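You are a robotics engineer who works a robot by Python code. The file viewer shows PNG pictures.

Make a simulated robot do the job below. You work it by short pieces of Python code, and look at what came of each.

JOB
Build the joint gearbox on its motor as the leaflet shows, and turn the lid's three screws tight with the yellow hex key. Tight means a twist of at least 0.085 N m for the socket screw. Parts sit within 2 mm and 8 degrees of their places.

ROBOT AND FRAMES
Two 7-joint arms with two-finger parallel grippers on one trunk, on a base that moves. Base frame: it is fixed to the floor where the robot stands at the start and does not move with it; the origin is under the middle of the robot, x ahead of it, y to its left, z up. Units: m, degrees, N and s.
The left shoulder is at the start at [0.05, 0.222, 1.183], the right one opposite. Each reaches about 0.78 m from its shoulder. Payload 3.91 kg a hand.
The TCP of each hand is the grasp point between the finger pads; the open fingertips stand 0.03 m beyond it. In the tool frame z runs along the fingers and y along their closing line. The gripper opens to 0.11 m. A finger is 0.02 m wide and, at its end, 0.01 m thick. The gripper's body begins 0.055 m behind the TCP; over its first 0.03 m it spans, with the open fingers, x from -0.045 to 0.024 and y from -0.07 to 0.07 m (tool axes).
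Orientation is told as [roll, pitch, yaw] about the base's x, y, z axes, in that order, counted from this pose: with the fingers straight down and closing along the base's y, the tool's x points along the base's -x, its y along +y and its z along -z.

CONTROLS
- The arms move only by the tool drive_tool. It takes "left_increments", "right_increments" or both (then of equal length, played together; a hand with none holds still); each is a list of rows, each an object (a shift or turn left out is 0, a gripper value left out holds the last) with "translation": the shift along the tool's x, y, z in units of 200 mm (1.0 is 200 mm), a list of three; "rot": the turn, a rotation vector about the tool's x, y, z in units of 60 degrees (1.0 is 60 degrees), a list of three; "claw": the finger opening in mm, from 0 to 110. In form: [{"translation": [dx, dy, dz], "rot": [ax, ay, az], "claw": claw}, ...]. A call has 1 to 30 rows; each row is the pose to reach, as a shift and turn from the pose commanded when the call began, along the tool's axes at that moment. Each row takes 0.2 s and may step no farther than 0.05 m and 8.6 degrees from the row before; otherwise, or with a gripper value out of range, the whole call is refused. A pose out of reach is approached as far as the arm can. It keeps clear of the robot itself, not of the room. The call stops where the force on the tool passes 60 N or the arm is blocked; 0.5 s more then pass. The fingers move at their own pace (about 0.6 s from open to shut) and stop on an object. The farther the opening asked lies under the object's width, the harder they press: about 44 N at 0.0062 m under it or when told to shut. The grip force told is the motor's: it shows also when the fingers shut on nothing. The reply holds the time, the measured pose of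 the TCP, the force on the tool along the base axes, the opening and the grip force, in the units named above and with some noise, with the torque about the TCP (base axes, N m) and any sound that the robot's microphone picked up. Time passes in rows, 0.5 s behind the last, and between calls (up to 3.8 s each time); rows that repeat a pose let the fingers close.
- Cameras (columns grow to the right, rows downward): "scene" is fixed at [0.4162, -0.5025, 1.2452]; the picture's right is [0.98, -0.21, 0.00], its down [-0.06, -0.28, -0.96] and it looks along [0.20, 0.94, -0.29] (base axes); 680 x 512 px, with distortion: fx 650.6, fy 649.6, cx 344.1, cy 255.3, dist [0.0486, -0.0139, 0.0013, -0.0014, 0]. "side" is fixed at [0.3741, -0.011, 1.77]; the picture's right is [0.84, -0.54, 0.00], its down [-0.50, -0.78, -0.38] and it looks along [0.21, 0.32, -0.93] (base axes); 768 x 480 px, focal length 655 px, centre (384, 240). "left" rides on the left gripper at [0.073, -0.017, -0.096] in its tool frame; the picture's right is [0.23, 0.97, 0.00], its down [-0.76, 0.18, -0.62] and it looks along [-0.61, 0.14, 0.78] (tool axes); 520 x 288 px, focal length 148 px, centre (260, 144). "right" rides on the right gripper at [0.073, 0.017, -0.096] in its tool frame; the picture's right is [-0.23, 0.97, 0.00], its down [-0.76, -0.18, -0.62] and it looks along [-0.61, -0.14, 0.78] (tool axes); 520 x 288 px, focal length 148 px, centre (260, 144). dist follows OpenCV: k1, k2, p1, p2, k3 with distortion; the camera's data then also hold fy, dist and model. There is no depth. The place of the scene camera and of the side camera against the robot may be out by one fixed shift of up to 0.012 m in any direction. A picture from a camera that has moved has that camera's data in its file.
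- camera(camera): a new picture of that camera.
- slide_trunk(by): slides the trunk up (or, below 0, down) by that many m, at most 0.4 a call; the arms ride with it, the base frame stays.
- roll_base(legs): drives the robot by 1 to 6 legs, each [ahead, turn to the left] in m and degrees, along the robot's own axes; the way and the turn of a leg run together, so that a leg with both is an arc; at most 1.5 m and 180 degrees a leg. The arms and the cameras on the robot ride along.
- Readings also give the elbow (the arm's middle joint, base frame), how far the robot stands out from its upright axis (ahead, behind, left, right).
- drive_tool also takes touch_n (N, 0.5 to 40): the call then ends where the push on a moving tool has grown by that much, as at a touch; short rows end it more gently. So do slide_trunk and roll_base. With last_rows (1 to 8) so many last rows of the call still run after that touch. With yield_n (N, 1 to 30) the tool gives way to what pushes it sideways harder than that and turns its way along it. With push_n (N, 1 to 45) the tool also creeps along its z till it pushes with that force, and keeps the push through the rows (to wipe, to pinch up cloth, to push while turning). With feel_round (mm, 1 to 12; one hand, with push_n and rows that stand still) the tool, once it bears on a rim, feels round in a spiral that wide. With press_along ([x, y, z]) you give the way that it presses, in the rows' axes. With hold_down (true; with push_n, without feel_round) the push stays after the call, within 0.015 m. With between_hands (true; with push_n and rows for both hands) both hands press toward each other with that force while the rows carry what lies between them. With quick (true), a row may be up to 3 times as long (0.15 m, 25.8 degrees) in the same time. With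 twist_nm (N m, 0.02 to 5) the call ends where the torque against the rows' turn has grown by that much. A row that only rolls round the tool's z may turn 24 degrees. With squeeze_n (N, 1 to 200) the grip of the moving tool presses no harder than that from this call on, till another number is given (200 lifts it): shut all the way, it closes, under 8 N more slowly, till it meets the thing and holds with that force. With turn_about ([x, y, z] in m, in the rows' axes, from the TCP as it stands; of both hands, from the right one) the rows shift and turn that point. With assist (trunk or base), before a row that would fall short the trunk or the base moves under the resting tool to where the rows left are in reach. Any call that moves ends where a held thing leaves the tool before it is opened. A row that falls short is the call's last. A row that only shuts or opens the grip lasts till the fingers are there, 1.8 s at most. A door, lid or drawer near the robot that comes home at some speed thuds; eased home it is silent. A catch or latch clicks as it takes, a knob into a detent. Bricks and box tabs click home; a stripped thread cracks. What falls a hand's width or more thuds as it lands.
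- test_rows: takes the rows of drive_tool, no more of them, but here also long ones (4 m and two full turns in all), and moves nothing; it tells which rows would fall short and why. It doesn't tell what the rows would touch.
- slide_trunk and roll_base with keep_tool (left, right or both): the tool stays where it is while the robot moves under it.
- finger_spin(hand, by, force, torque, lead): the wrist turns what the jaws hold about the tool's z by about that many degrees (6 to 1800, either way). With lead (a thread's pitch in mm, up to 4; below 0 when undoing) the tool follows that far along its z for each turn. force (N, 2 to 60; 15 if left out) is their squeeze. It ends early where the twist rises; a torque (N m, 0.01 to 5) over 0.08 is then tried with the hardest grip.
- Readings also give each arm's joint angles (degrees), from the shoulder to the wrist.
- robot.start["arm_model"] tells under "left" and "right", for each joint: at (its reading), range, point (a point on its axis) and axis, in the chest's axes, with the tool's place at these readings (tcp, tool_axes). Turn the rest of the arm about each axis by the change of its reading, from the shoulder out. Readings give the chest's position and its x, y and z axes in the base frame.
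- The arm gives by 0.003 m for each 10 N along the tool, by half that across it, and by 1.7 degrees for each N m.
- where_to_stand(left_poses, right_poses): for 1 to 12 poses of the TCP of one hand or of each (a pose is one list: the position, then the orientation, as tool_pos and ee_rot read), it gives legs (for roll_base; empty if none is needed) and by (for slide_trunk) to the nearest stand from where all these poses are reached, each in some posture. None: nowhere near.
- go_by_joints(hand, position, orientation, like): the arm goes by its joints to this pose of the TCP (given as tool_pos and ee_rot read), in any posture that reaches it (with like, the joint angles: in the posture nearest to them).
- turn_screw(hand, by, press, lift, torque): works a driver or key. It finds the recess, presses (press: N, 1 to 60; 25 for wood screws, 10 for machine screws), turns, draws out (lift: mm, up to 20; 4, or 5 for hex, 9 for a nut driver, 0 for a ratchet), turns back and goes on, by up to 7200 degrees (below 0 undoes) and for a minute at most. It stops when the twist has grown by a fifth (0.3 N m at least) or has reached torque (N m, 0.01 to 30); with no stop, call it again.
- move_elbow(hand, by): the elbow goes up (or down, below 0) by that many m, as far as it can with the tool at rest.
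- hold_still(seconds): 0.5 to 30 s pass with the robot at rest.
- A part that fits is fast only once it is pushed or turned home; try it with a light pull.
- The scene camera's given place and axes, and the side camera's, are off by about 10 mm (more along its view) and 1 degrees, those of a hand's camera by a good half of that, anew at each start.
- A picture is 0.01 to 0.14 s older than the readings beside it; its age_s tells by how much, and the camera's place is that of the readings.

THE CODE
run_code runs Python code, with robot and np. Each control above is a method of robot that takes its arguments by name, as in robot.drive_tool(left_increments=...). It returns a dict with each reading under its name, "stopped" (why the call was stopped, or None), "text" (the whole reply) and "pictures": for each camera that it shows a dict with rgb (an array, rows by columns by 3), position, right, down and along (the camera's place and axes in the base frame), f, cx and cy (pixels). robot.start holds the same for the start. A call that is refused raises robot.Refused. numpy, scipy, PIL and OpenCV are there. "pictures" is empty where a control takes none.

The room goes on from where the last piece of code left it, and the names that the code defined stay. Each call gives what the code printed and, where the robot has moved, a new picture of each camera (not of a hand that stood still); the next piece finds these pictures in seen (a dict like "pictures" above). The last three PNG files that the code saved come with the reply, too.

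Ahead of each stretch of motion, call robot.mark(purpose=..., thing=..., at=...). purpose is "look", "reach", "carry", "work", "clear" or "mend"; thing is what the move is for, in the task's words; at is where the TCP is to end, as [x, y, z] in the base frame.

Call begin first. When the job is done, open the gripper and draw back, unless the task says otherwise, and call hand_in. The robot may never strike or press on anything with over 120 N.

Request:
begin()

```text
The code runs in /workdir/runs/start0.
time_s: 0.0
left_tool_pos: [0.4219, 0.3322, 1.1533]
left_ee_rot: [0.0, -0.1, 0.0]
left_force: [-0.1, -0.4, 0.6]
left_torque: [-0.01, -0.02, 0.02]
left_width: 0.1098
left_grasp_force: 0.0
left_joint angles: [-27.0, 130.5, 32.9, 96.4, 125.1, -85.6, 25.9]
left_elbow: [0.156, 0.4401, 1.355]
right_tool_pos: [0.4645, -0.038, 1.1353]
right_ee_rot: [0.0, 0.0, 0.0]
right_force: [-0.8, -0.8, 0.3]
right_torque: [-0.01, -0.01, -0.01]
right_width: 0.1099
right_grasp_force: 0.1
right_joint angles: [99.3, 15.4, -75.7, 80.0, -83.7, 107.9, -113.3]
right_elbow: [0.3388, -0.2799, 1.237]
trunk travel left (down, up): [-0.425, 0.057]
robot x, y, heading: [0.0004, 0.0006, -0.1]
stands out: [0.509, 0.293, 0.515, 0.35]
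chest position: [0.0006, 0.0005, 1.183]
chest axes: [[1.0, 0.0, 0.0], [0.0, 1.0, 0.0], [0.0, 0.0, 1.0]]
at 0 s; pictures: scene, right, left, side
```

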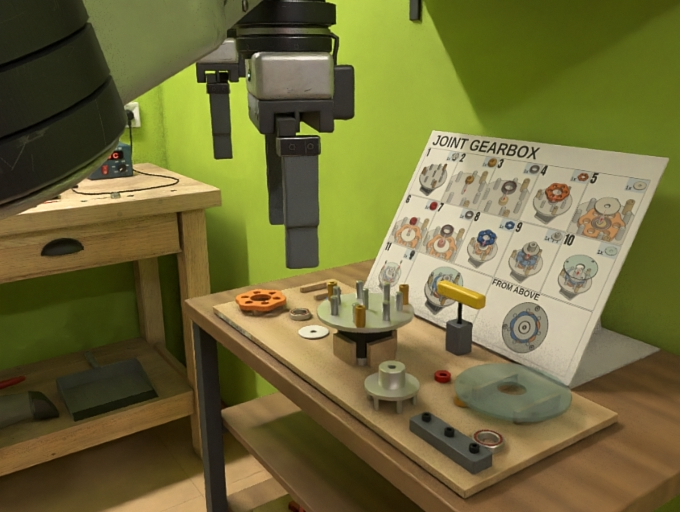

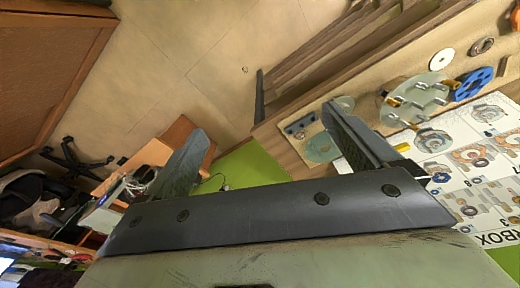

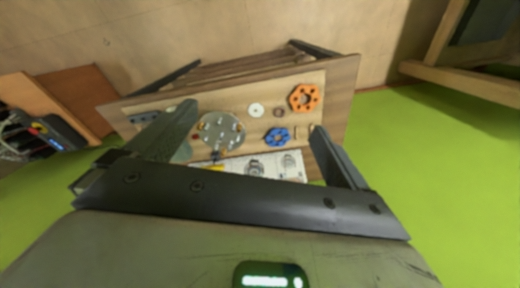

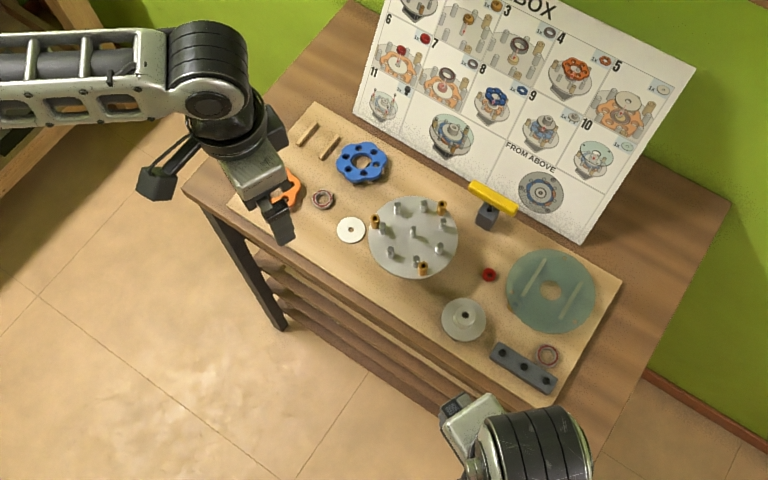

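```python
import numpy as np, cv2, os
from PIL import Image
print(os.getcwd(), os.listdir('.'))
print(robot.start.keys())
P=robot.start['pictures']
for k,v in P.items():
    print(k,{a:(b if a!='rgb' else b.shape) for a,b in v.items()})
print(robot.start['arm_model'])
def crop(img,x0,y0,x1,y1,s,name):
    c=img[y0:y1,x0:x1]
    c=cv2.resize(c,None,fx=s,fy=s,interpolation=cv2.INTER_CUBIC)
    Image.fromarray(c).save(name)
crop(P['scene']['rgb'],360,120,680,390,4,'a.png')
crop(P['side']['rgb'],340,0,700,250,4,'b.png')
crop(P['side']['rgb'],220,90,640,420,3,'c.png')
```

```text
/workdir/runs/start0 ['now.json', '.link', '.new', '.mark', '.shown', 'printed.txt', 'pics']
dict_keys(['stopped', 'text', 'time_s', 'left_tool_pos', 'left_ee_rot', 'left_force', 'left_torque', 'left_width', 'left_grasp_force', 'left_joint angles', 'left_elbow', 'right_tool_pos', 'right_ee_rot', 'right_force', 'right_torque', 'right_width', 'right_grasp_force', 'right_joint angles', 'right_elbow', 'trunk travel left (down, up)', 'robot x, y, heading', 'stands out', 'chest position', 'chest axes', 'pictures', 'arm_model'])
scene {'position': array([ 0.4162, -0.5025,  1.2452]), 'right': array([ 0.9781, -0.2079,  0.    ]), 'down': array([-0.0605, -0.2845, -0.9568]), 'along': array([ 0.1989,  0.9359, -0.2909]), 'f': 650.6, 'cx': 344.1, 'cy': 255.3, 'fy': 649.6, 'dist': array([ 0.0486, -0.0139,  0.0013, -0.0014,  0.    ]), 'model': 'radial', 'age_s': 0.025, 'rgb': (512, 680, 3)}
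right {'position': array([ 0.3916, -0.0231,  1.2323]), 'right': array([2.268e-01, 9.740e-01, 3.000e-04]), 'down': array([ 0.7621, -0.1777,  0.6225]), 'along': array([ 0.6064, -0.1409, -0.7826]), 'f': 147.9, 'cx': 260.0, 'cy': 144.0, 'age_s': 0.05, 'rgb': (288, 520, 3)}
left {'position': array([0.3492, 0.3137, 1.2501]), 'right': array([-2.273e-01,  9.738e-01, -7.000e-04]), 'down': array([0.7614, 0.1781, 0.6232]), 'along': array([ 0.607 ,  0.1411, -0.7821]), 'f': 147.9, 'cx': 260.0, 'cy': 144.0, 'age_s': 0.043, 'rgb': (288, 520, 3)}
side {'position': array([ 0.3741, -0.011 ,  1.77  ]), 'right': array([ 0.8392, -0.5438,  0.    ]), 'down': array([-0.5036, -0.7772, -0.3772]), 'along': array([ 0.2051,  0.3165, -0.9262]), 'f': 655.1, 'cx': 384.0, 'cy': 240.0, 'age_s': 0.036, 'rgb': (480, 768, 3)}
{'left': {'at': [-26.98, 130.49, 32.88, 96.38, 125.13, -85.57, 25.87], 'range': [[-66.0, 170.0], [-23.0, 147.0], [-147.0, 147.0], [2.0, 144.0], [-164.0, 164.0], [-115.0, 115.0], [-172.0, 172.0]], 'point': [[0.05, 0.1578, 0.0], [0.05, 0.2222, 0.0], [0.0763, 0.2901, 0.0517], [0.1564, 0.4415, 0.1719], [0.247, 0.4158, 0.1763], [0.4227, 0.3306, 0.1612], [0.4227, 0.3306, 0.1062]], 'axis': [[0.0, -1.0, 0.0], [0.8912, 0.0, -0.4536], [-0.2945, -0.7606, -0.5786], [0.1941, 0.5452, -0.8155], [-0.8972, 0.4349, 0.0772], [-0.4361, -0.8999, 0.0001], [0.0, 0.0002, 1.0]], 'slides': [False, False, False, False, False, False, False], 'tcp': [0.4227, 0.3306, -0.0288], 'tool_axes': [[-1.0, -0.0002, 0.0], [-0.0002, 1.0, -0.0002], [0.0, -0.0002, -1.0]]}, 'right': {'at': [99.27, 15.38, -75.74, 80.01, -83.73, 107.88, -113.28], 'range': [[-66.0, 170.0], [-23.0, 147.0], [-147.0, 147.0], [2.0, 144.0], [-164.0, 164.0], [-115.0, 115.0], [-172.0, 172.0]], 'point': [[0.05, -0.1578, 0.0], [0.05, -0.2222, 0.0], [0.135,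 -0.2459, 0.0139], [0.3375, -0.2825, 0.0519], [0.3901, -0.2104, 0.0823], [0.4637, -0.0392, 0.1425], [0.4637, -0.0391, 0.0875]], 'axis': [[0.0, -1.0, 0.0], [0.1612, 0.0, -0.9869], [0.9516, -0.2653, 0.1554], [-0.2207, -0.2376, 0.946], [0.3758, 0.8743, 0.3072], [-0.9188, 0.3948, 0.0003], [-0.0002, 0.0003, -1.0]], 'slides': [False, False, False, False, False, False, False], 'tcp': [0.4637, -0.0391, -0.0475], 'tool_axes': [[-1.0, -0.0005, 0.0002], [-0.0005, 1.0, 0.0003], [-0.0002, 0.0003, -1.0]]}}
at 0 s; pictures: a.png, b.png, c.png
```

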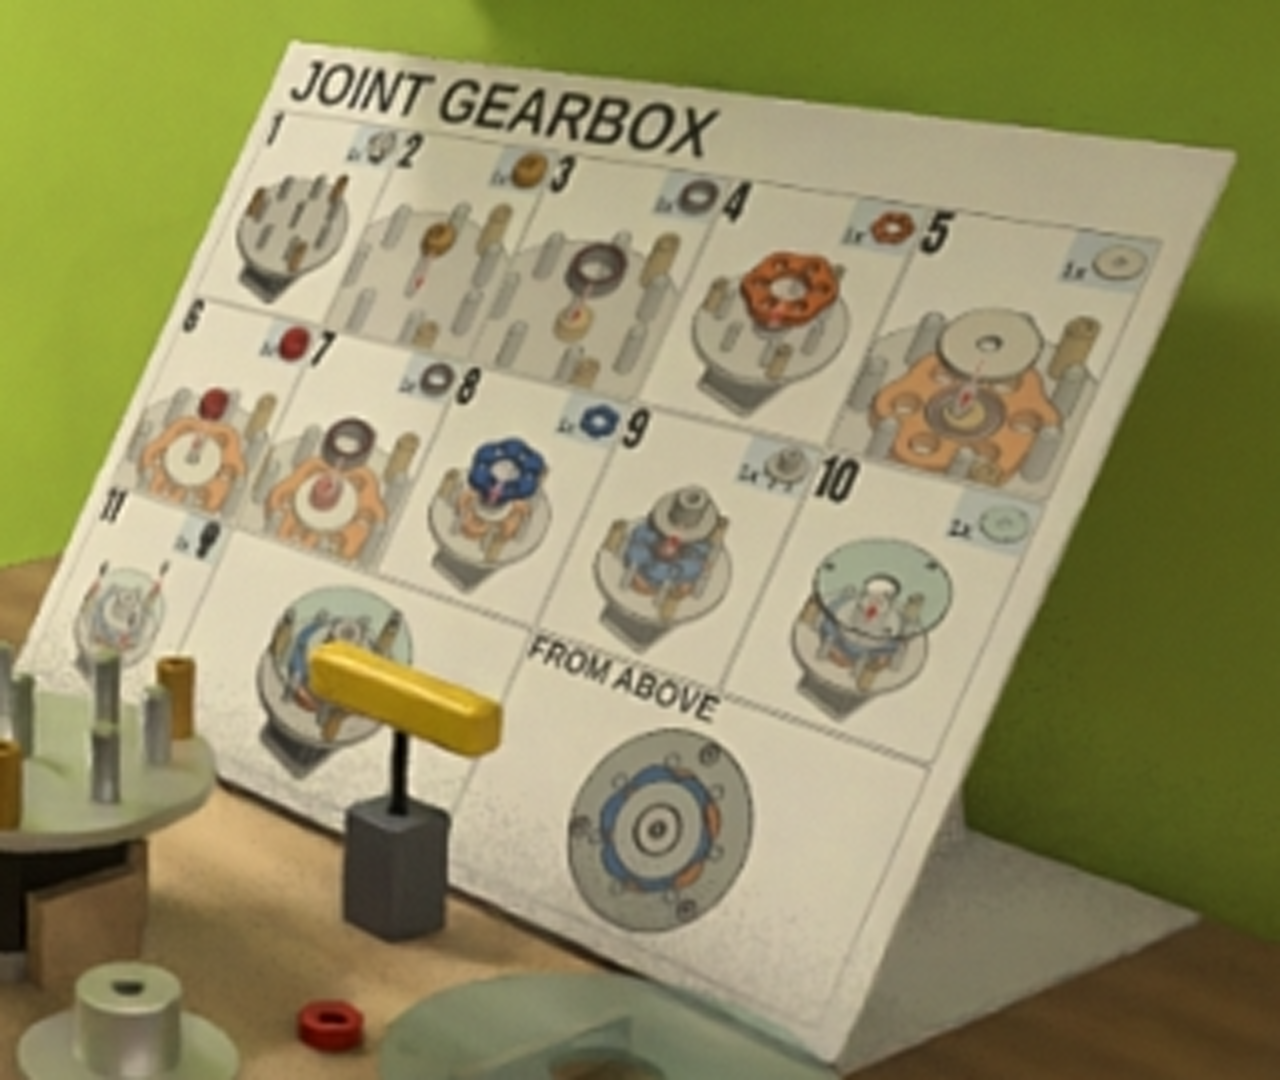

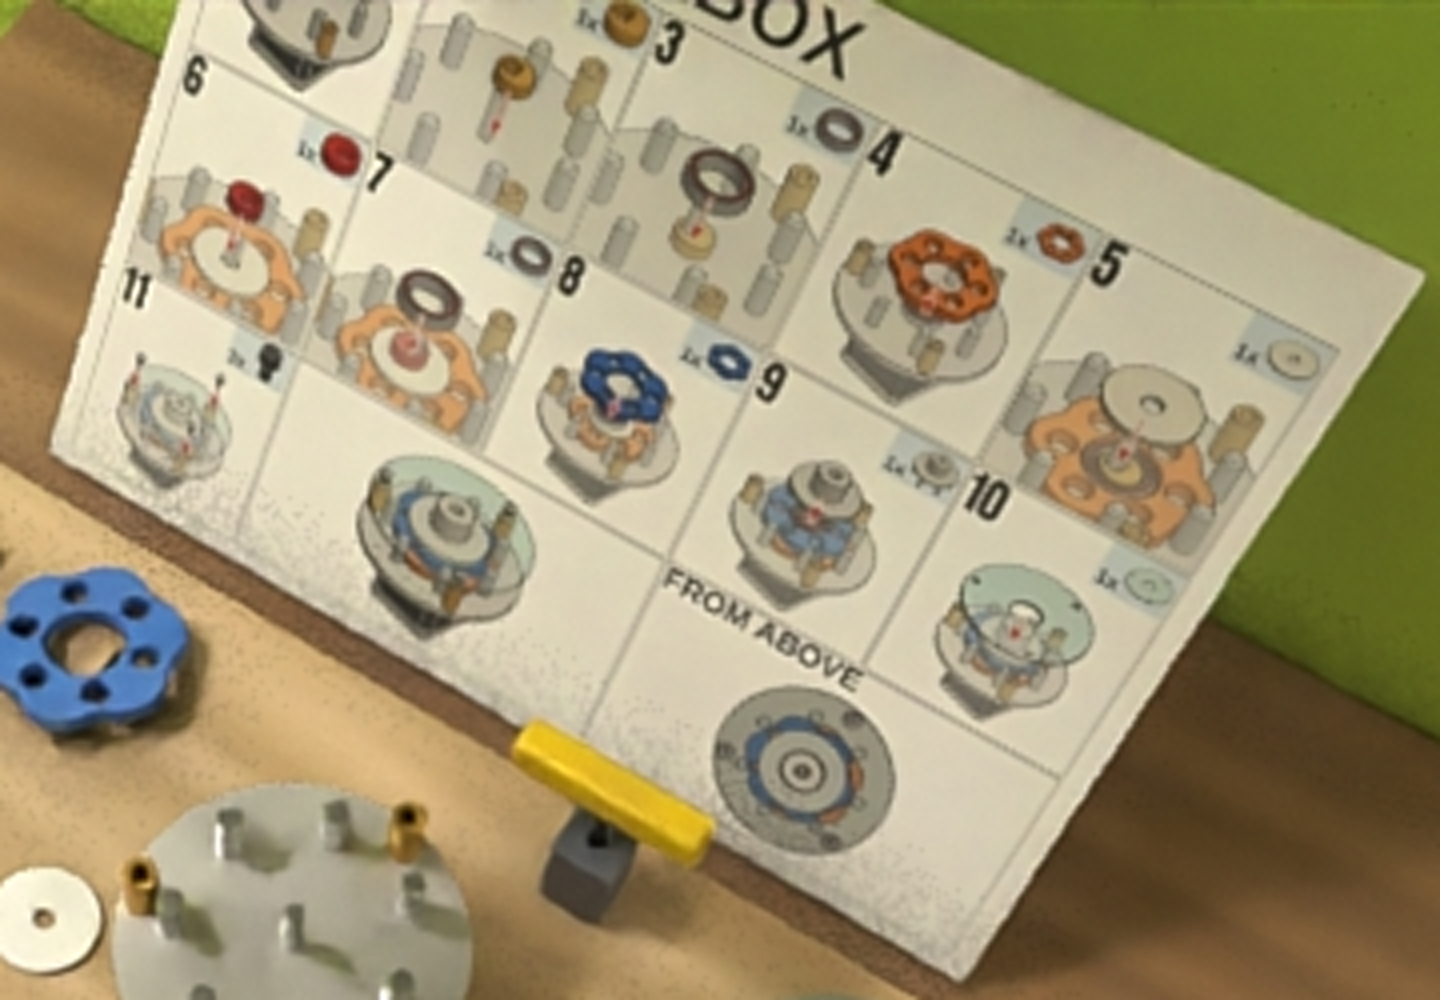

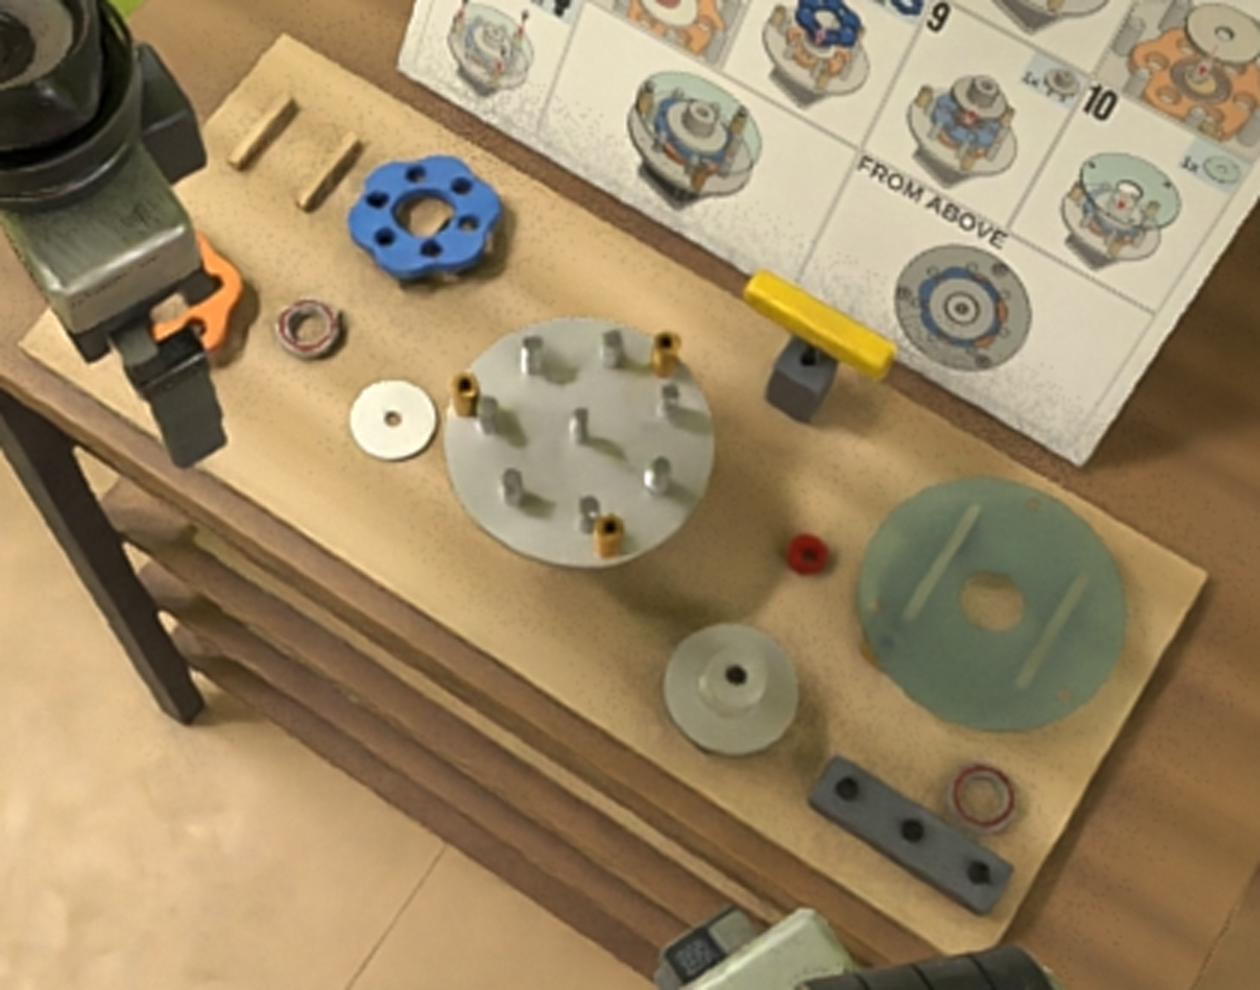

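```python
def grab(cam,n=8):
    ims=[];d=None
    for i in range(n):
        r=robot.camera(camera=cam)
        d=r['pictures'][cam]
        ims.append(d['rgb'].astype(np.float32))
    d=dict(d); d['rgb']=np.clip(np.mean(ims,0),0,255).astype(np.uint8); d['f32']=np.mean(ims,0)
    d['sd']=np.std(ims,0).mean()
    return d,r
S0={}
for c in ['scene','side','left','right']:
    S0[c],r=grab(c,10)
    print(c,S0[c]['sd'],r['time_s'])
print(r['text'])
def crop(img,x0,y0,x1,y1,s,name,interp=cv2.INTER_CUBIC):
    c=img[y0:y1,x0:x1]
    c=cv2.resize(c,None,fx=s,fy=s,interpolation=interp)
    Image.fromarray(c).save(name)
crop(S0['scene']['rgb'],210,260,430,420,6,'a.png')
crop(S0['scene']['rgb'],350,330,600,500,6,'b.png')
crop(S0['side']['rgb'],430,230,610,410,7,'c.png')
```

```text
Traceback (most recent call last):
  File "code2", line 13, in <module>
    print(c,S0[c]['sd'],r['time_s'])
                        ~^^^^^^^^^^
KeyError: 'time_s'
at 0 s; pictures: none, as the robot has not moved
```

```python
S0={}
for c in ['scene','side','left','right']:
    S0[c],r=grab(c,10)
    print(c,S0[c]['sd'])
print(r['text'], r.keys())
def crop(img,x0,y0,x1,y1,s,name,interp=cv2.INTER_CUBIC):
    c=img[y0:y1,x0:x1]
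    c=cv2.resize(c,None,fx=s,fy=s,interpolation=interp)
    Image.fromarray(c).save(name)
crop(S0['scene']['rgb'],210,260,430,420,6,'a.png')
crop(S0['scene']['rgb'],350,330,600,500,6,'b.png')
crop(S0['side']['rgb'],430,230,610,410,7,'c.png')
```

```text
scene 0.8091343
side 0.8850211
left 5.1073585
right 3.20592
taken dict_keys(['stopped', 'text', 'taken', 'pictures'])
at 0 s; pictures: a.png, b.png, c.png
```

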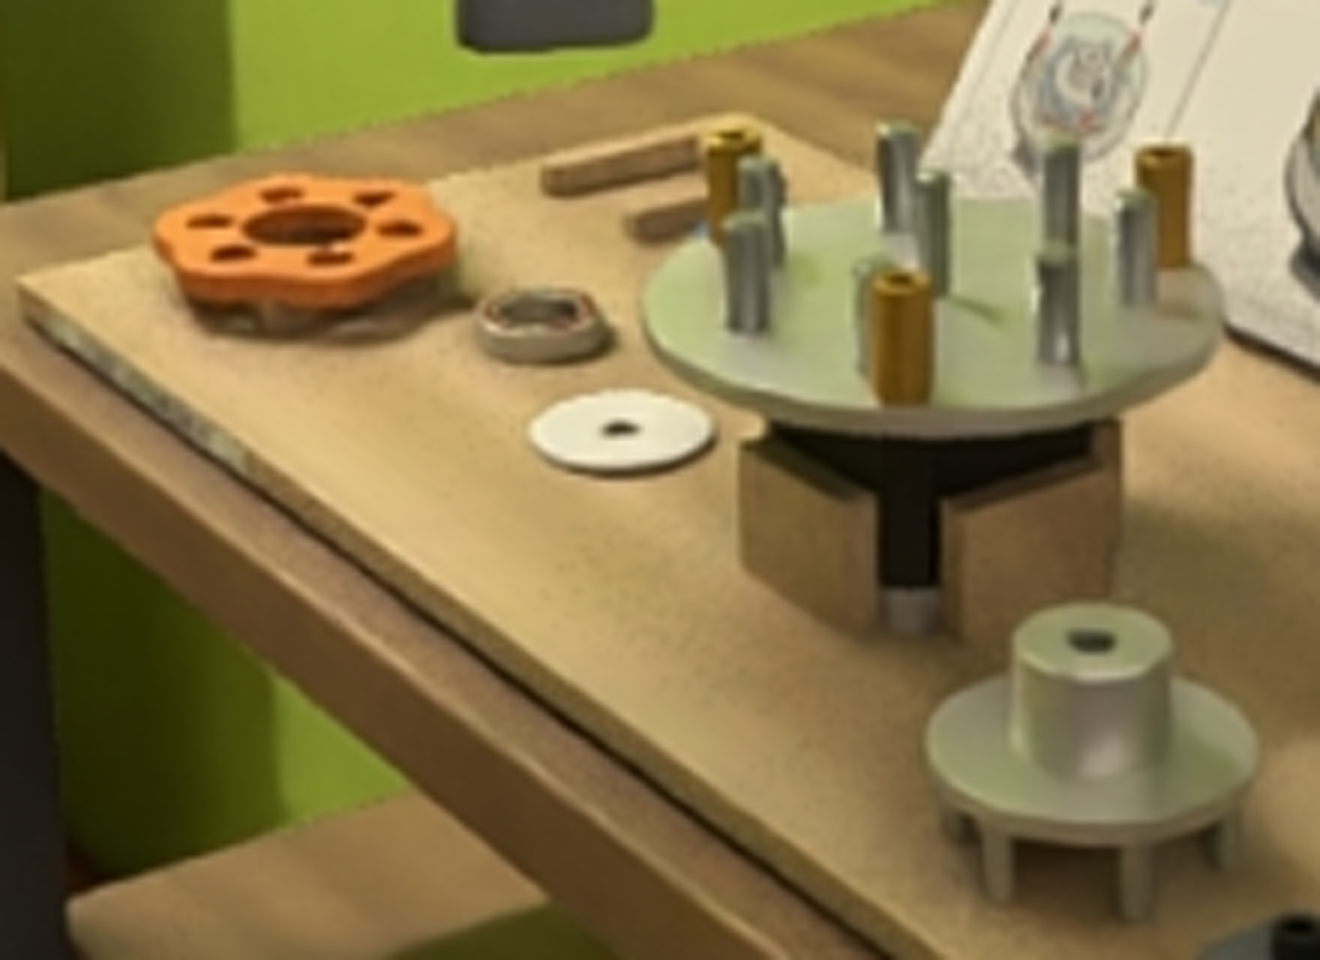

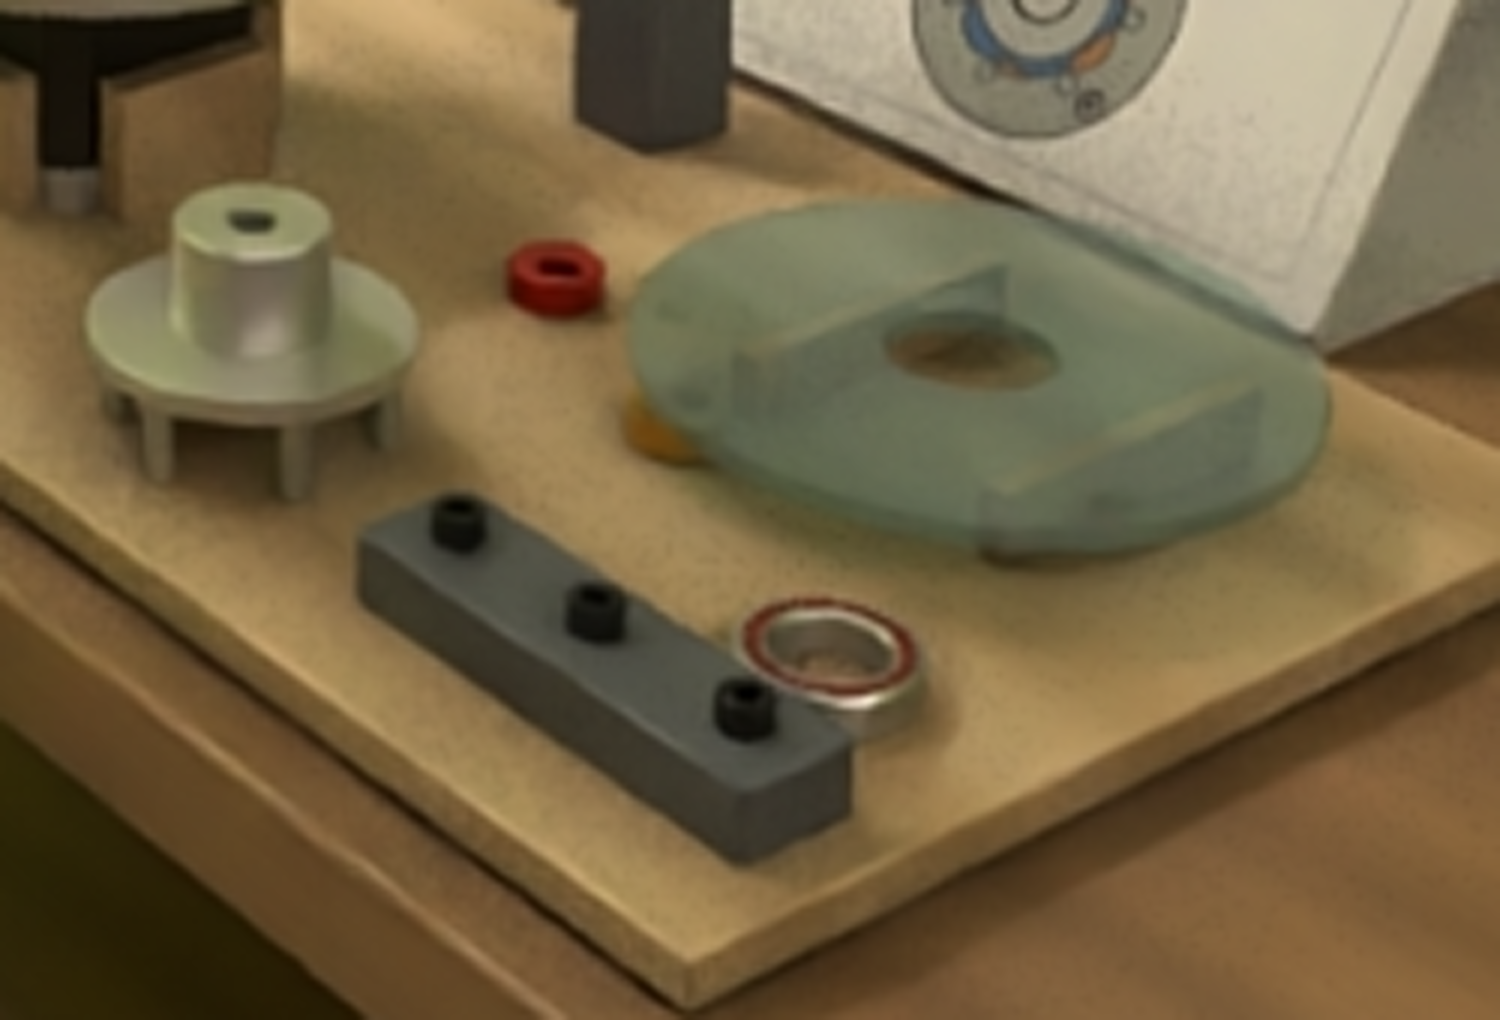

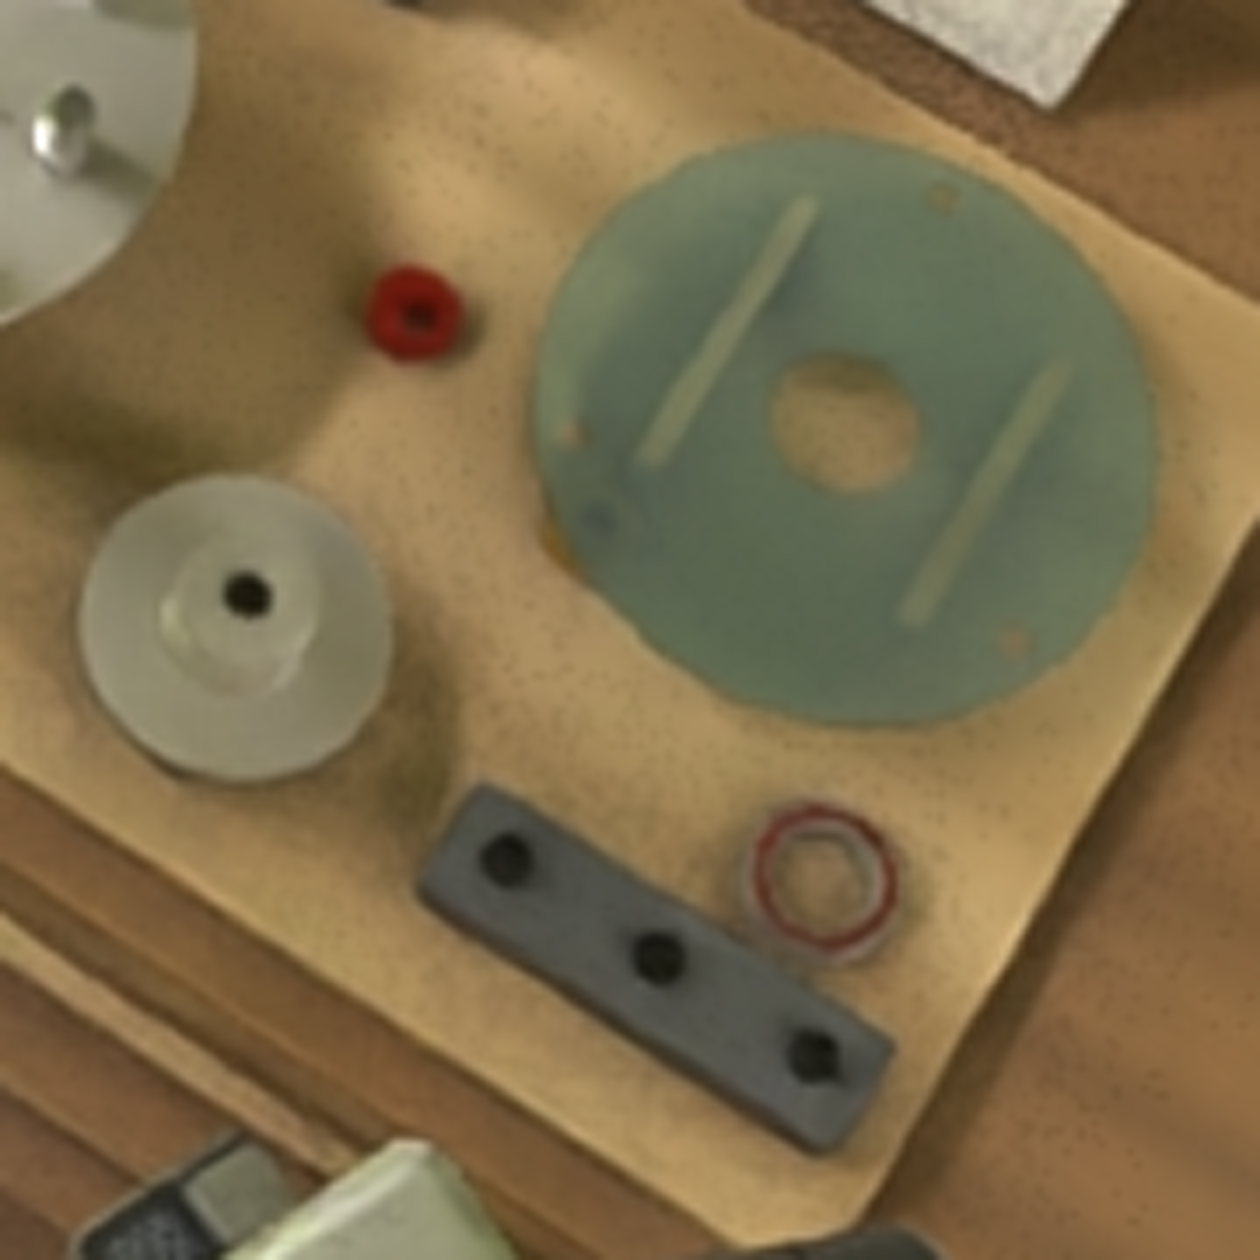

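```python
from scipy.spatial.transform import Rotation as Rot
from scipy.optimize import least_squares
def camR(c): return np.array([c['right'],c['down'],c['along']],float)
def orth(R):
    u,s,vt=np.linalg.svd(R); return u@vt
def proj(c,X):
    X=np.atleast_2d(np.array(X,float)); q=(X-c['position'])@camR(c).T
    x=q[:,0]/q[:,2]; y=q[:,1]/q[:,2]
    if 'dist' in c:
        k1,k2,p1,p2,k3=c['dist']; r2=x*x+y*y; g=1+k1*r2+k2*r2**2+k3*r2**3
        x,y=x*g+2*p1*x*y+p2*(r2+2*x*x), y*g+p1*(r2+2*y*y)+2*p2*x*y
    return np.c_[c['f']*x+c['cx'],c.get('fy',c['f'])*y+c['cy']]
def ray(c,uv):
    x=(uv[0]-c['cx'])/c['f']; y=(uv[1]-c['cy'])/c.get('fy',c['f'])
    if 'dist' in c:
        k1,k2,p1,p2,k3=c['dist']; x0,y0=x,y
        for i in range(10):
            r2=x*x+y*y; g=1+k1*r2+k2*r2**2+k3*r2**3
            x,y=(x0-2*p1*x*y-p2*(r2+2*x*x))/g,(y0-p1*(r2+2*y*y)-2*p2*x*y)/g
    d=np.array([x,y,1.])@camR(c); return d/np.linalg.norm(d)
def onz(c,uv,z):
    d=ray(c,uv); p=np.array(c['position']); return p+d*(z-p[2])/d[2]
def tri(obs):
    A=np.zeros((3,3));b=np.zeros(3)
    for c,uv in obs:
        d=ray(c,uv);M=np.eye(3)-np.outer(d,d);A+=M;b+=M@c['position']
    X=np.linalg.solve(A,b)
    return X,[np.round(proj(c,X)[0]-uv,1) for c,uv in obs]
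np.set_printoptions(precision=4,suppress=True,linewidth=150)
def U(x0,y0,s,X,Y): return np.array([x0+(X+.5)/s-.5,y0+(Y+.5)/s-.5])
sc,sd=S0['scene'],S0['side']
pts={'washer':(U(210,260,6,620,429),U(220,90,3,392,418)),
'hubtop':(U(350,330,6,251,220),U(430,230,7,247,594)),
'red':(U(350,330,6,560,265),U(430,230,7,420,313)),
'scr1':(U(350,330,6,460,505),U(430,230,7,508,857)),
'scr2':(U(350,330,6,597,596),U(430,230,7,660,955)),
'scr3':(U(350,330,6,745,692),U(430,230,7,815,1053)),
'brg2':(U(350,330,6,830,647),U(430,230,7,824,878)),
'lidc':(U(350,330,6,972,349),U(430,230,7,845,424)),
'postA':(U(210,260,6,735,136),U(220,90,3,464,383)),
'postB':(U(210,260,6,1164,154),U(220,90,3,667,342)),
'postC':(U(210,260,6,902,279),U(220,90,3,610,525)),
'shaft':(U(210,260,6,932,177),U(220,90,3,581,414)),
'boardNR':(U(350,330,6,690,962),U(220,90,3,975,968)),
'boardNL':(U(210,260,6,20,280),U(220,90,3,20,346)),
'boardFL':(U(210,260,6,745,115),U(220,90,3,285,35)),
}
for k,(a,b) in pts.items(): print(k,*tri([(sc,a),(sd,b)]))
crop(S0['side']['rgb'],355,180,475,300,10,'a.png')
crop(S0['side']['rgb'],270,100,400,250,8,'b.png')
crop(S0['right']['rgb'],260,0,520,200,5,'c.png')
```

```text
washer [0.5448 0.3368 0.8747] [array([-3.4,  0.6]), array([ 2.8, -1.5])]
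hubtop [0.6003 0.1305 0.9152] [array([-3.8,  0.8]), array([ 2.9, -1.3])]
red [0.6744 0.1651 0.8806] [array([-4. ,  0.9]), array([ 3.2, -1.3])]
scr1 [0.6185 0.064  0.892 ] [array([-4.5,  1. ]), array([ 3.2, -1.4])]
scr2 [0.6316 0.0328 0.8916] [array([-4.6,  1. ]), array([ 3.2, -1.3])]
scr3 [0.6447 0.0019 0.8917] [array([-4.6,  1. ]), array([ 3.1, -1.2])]
brg2 [0.671  0.0278 0.8801] [array([-4.7,  1. ]), array([ 3.2, -1.2])]
lidc [0.7285 0.0971 0.8919] [array([-4.8,  1.2]), array([ 3.6, -1.2])]
postA [0.5658 0.3011 0.9583] [array([-3.6,  0.7]), array([ 3.2, -1.6])]
postB [0.6545 0.2674 0.959 ] [array([-3.7,  0.9]), array([ 3.3, -1.4])]
postC [0.5823 0.2085 0.9584] [array([-3.6,  0.8]), array([ 3. , -1.4])]
shaft [0.6007 0.2586 0.961 ] [array([-3.5,  0.8]), array([ 3. , -1.4])]
boardNR [ 0.6233 -0.0307  0.8692] [array([-5. ,  1.1]), array([ 3.1, -1.2])]
boardNL [0.4088 0.4742 0.8711] [array([-3.2,  0.4]), array([ 2.8, -1.6])]
boardFL [0.6171 0.5603 0.8721] [array([-3.6,  0.7]), array([ 3.5, -1.7])]
at 0 s; pictures: a.png, b.png, c.png
```

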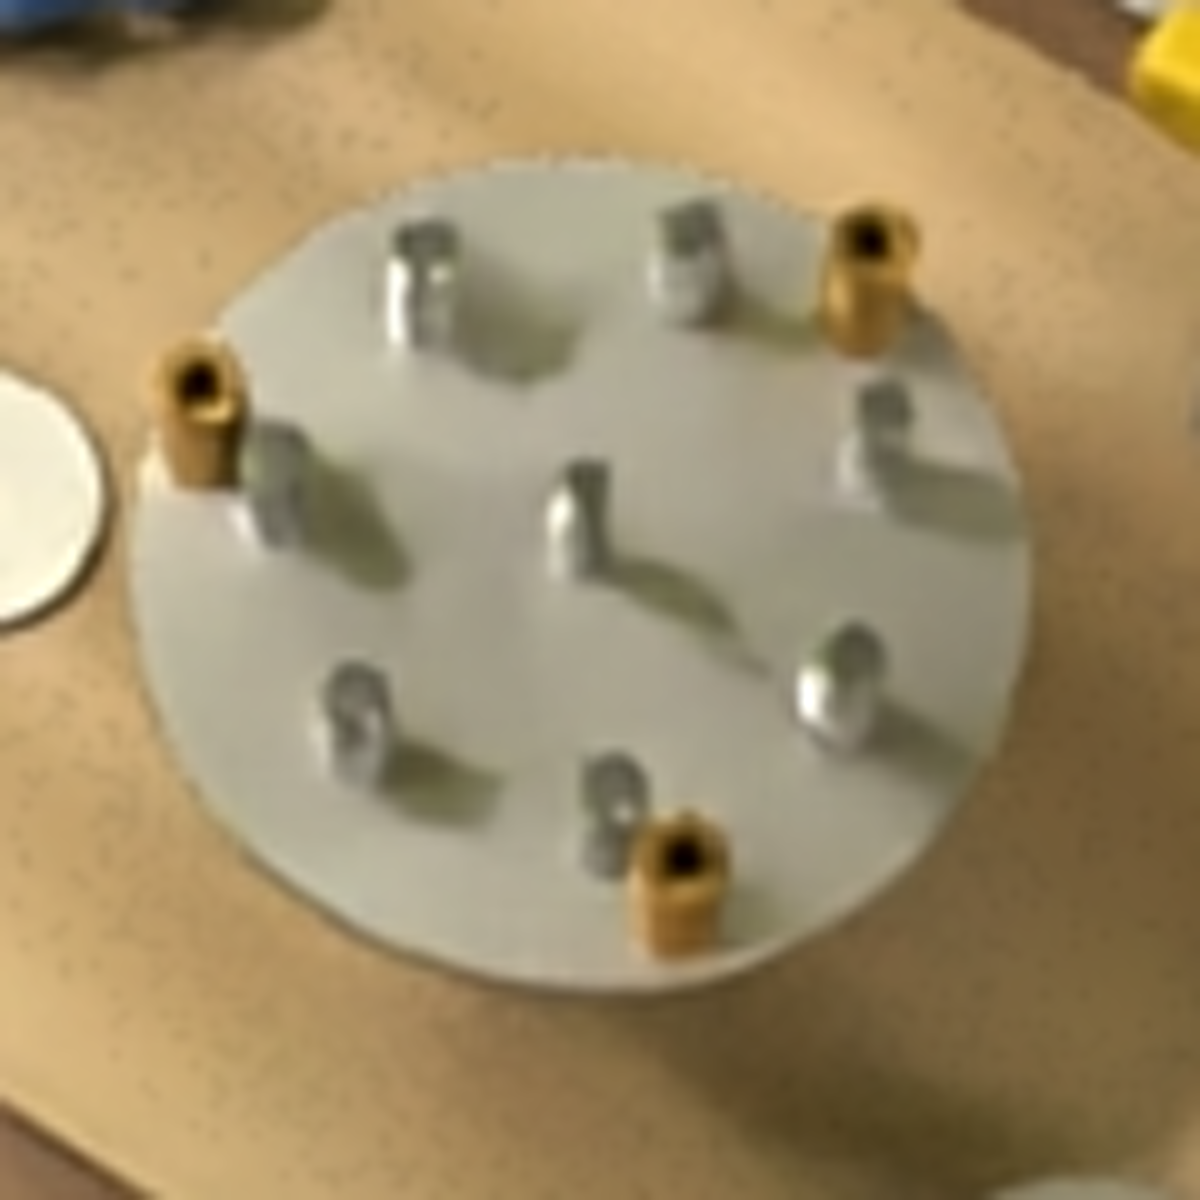

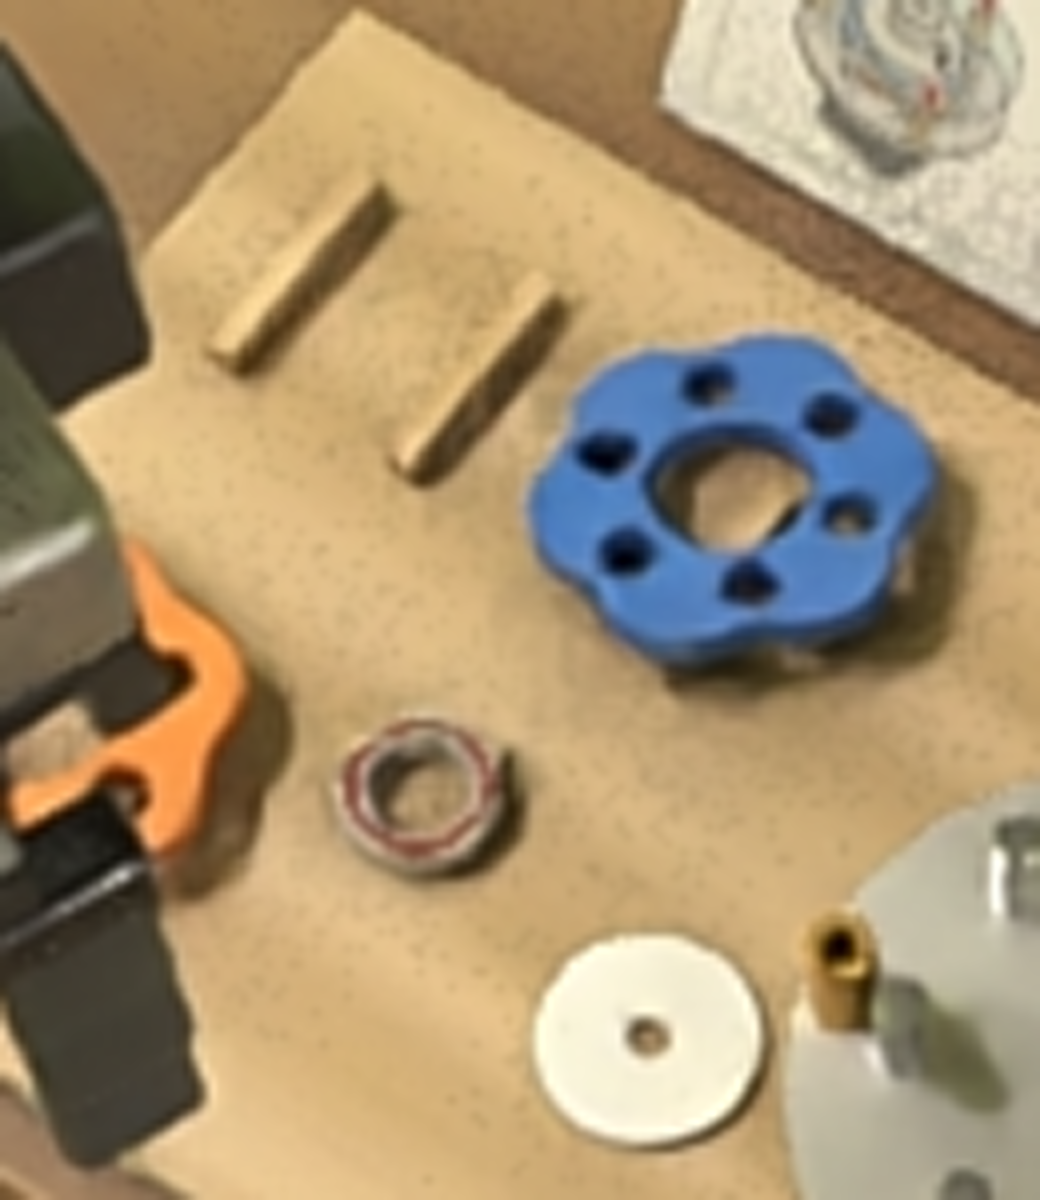

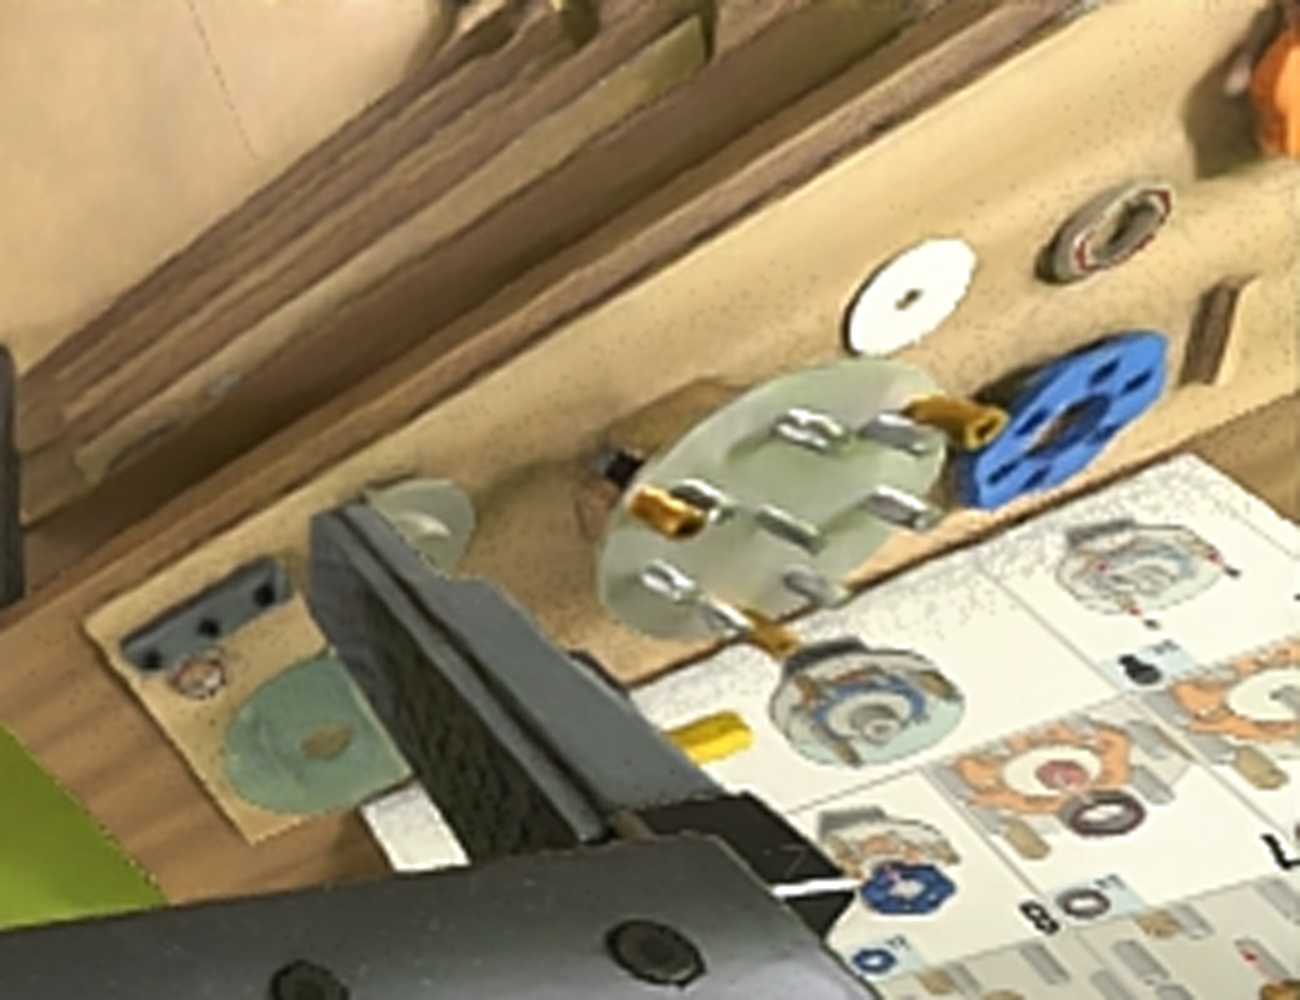

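```python
def enh(img,x0,y0,x1,y1,s,name,gamma=1.0):
    c=img[y0:y1,x0:x1].astype(np.float32)
    c=cv2.resize(c,None,fx=s,fy=s,interpolation=cv2.INTER_LANCZOS4)
    c=255*(np.clip(c,0,255)/255)**gamma
    if name: Image.fromarray(c.astype(np.uint8)).save(name)
    return c.astype(np.uint8)
a=enh(S0['scene']['f32'],228,280,298,325,14,None,0.7)
b=enh(S0['side']['f32'],325,135,395,195,14,None,0.7)
Image.fromarray(np.vstack([a,b])).save('a.png')
# leaflet rectification
TL=U(360,120,4,291,41);TR=U(360,120,4,1236,153);BR=U(360,120,4,835,1062)
sTR=U(340,0,4,1425,274);sBR=U(340,0,4,963,982);sBL=U(340,0,4,50,452)
XTR=tri([(sc,TR),(sd,sTR)])[0];XBR=tri([(sc,BR),(sd,sBR)])[0];XBL=onz(sd,sBL,XBR[2])
print(XTR,XBR,XBL)
def rect(c,O,ex,ey,w,h,res,key='f32',interp=cv2.INTER_LANCZOS4):
    g=np.mgrid[0:h,0:w]; X=O+g[1].reshape(-1,1)*res*np.array(ex)+g[0].reshape(-1,1)*res*np.array(ey)
    uv=proj(c,X).astype(np.float32)
    im=c[key] if key in c else c['rgb']
    return np.clip(cv2.remap(im.astype(np.float32),uv[:,0].reshape(h,w),uv[:,1].reshape(h,w),interp),0,255).astype(np.uint8)
ex=(XBR-XBL);W=np.linalg.norm(ex);ex/=W;ey=XBR-XTR;H=np.linalg.norm(ey);ey/=H
print(W,H)
O=XBL-ey*H
Image.fromarray(rect(sd,O,ex,ey,1500,int(1500*H/W),W/1500)).save('b.png')
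Image.fromarray(rect(sc,O,ex,ey,1500,int(1500*H/W),W/1500)).save('c.png')
```

```text
[0.9562 0.1907 1.1249] [0.8193 0.1306 0.8678] [0.6514 0.5116 0.8678]
0.4163478580014479 0.297439300939295
at 0 s; pictures: a.png, b.png, c.png
```

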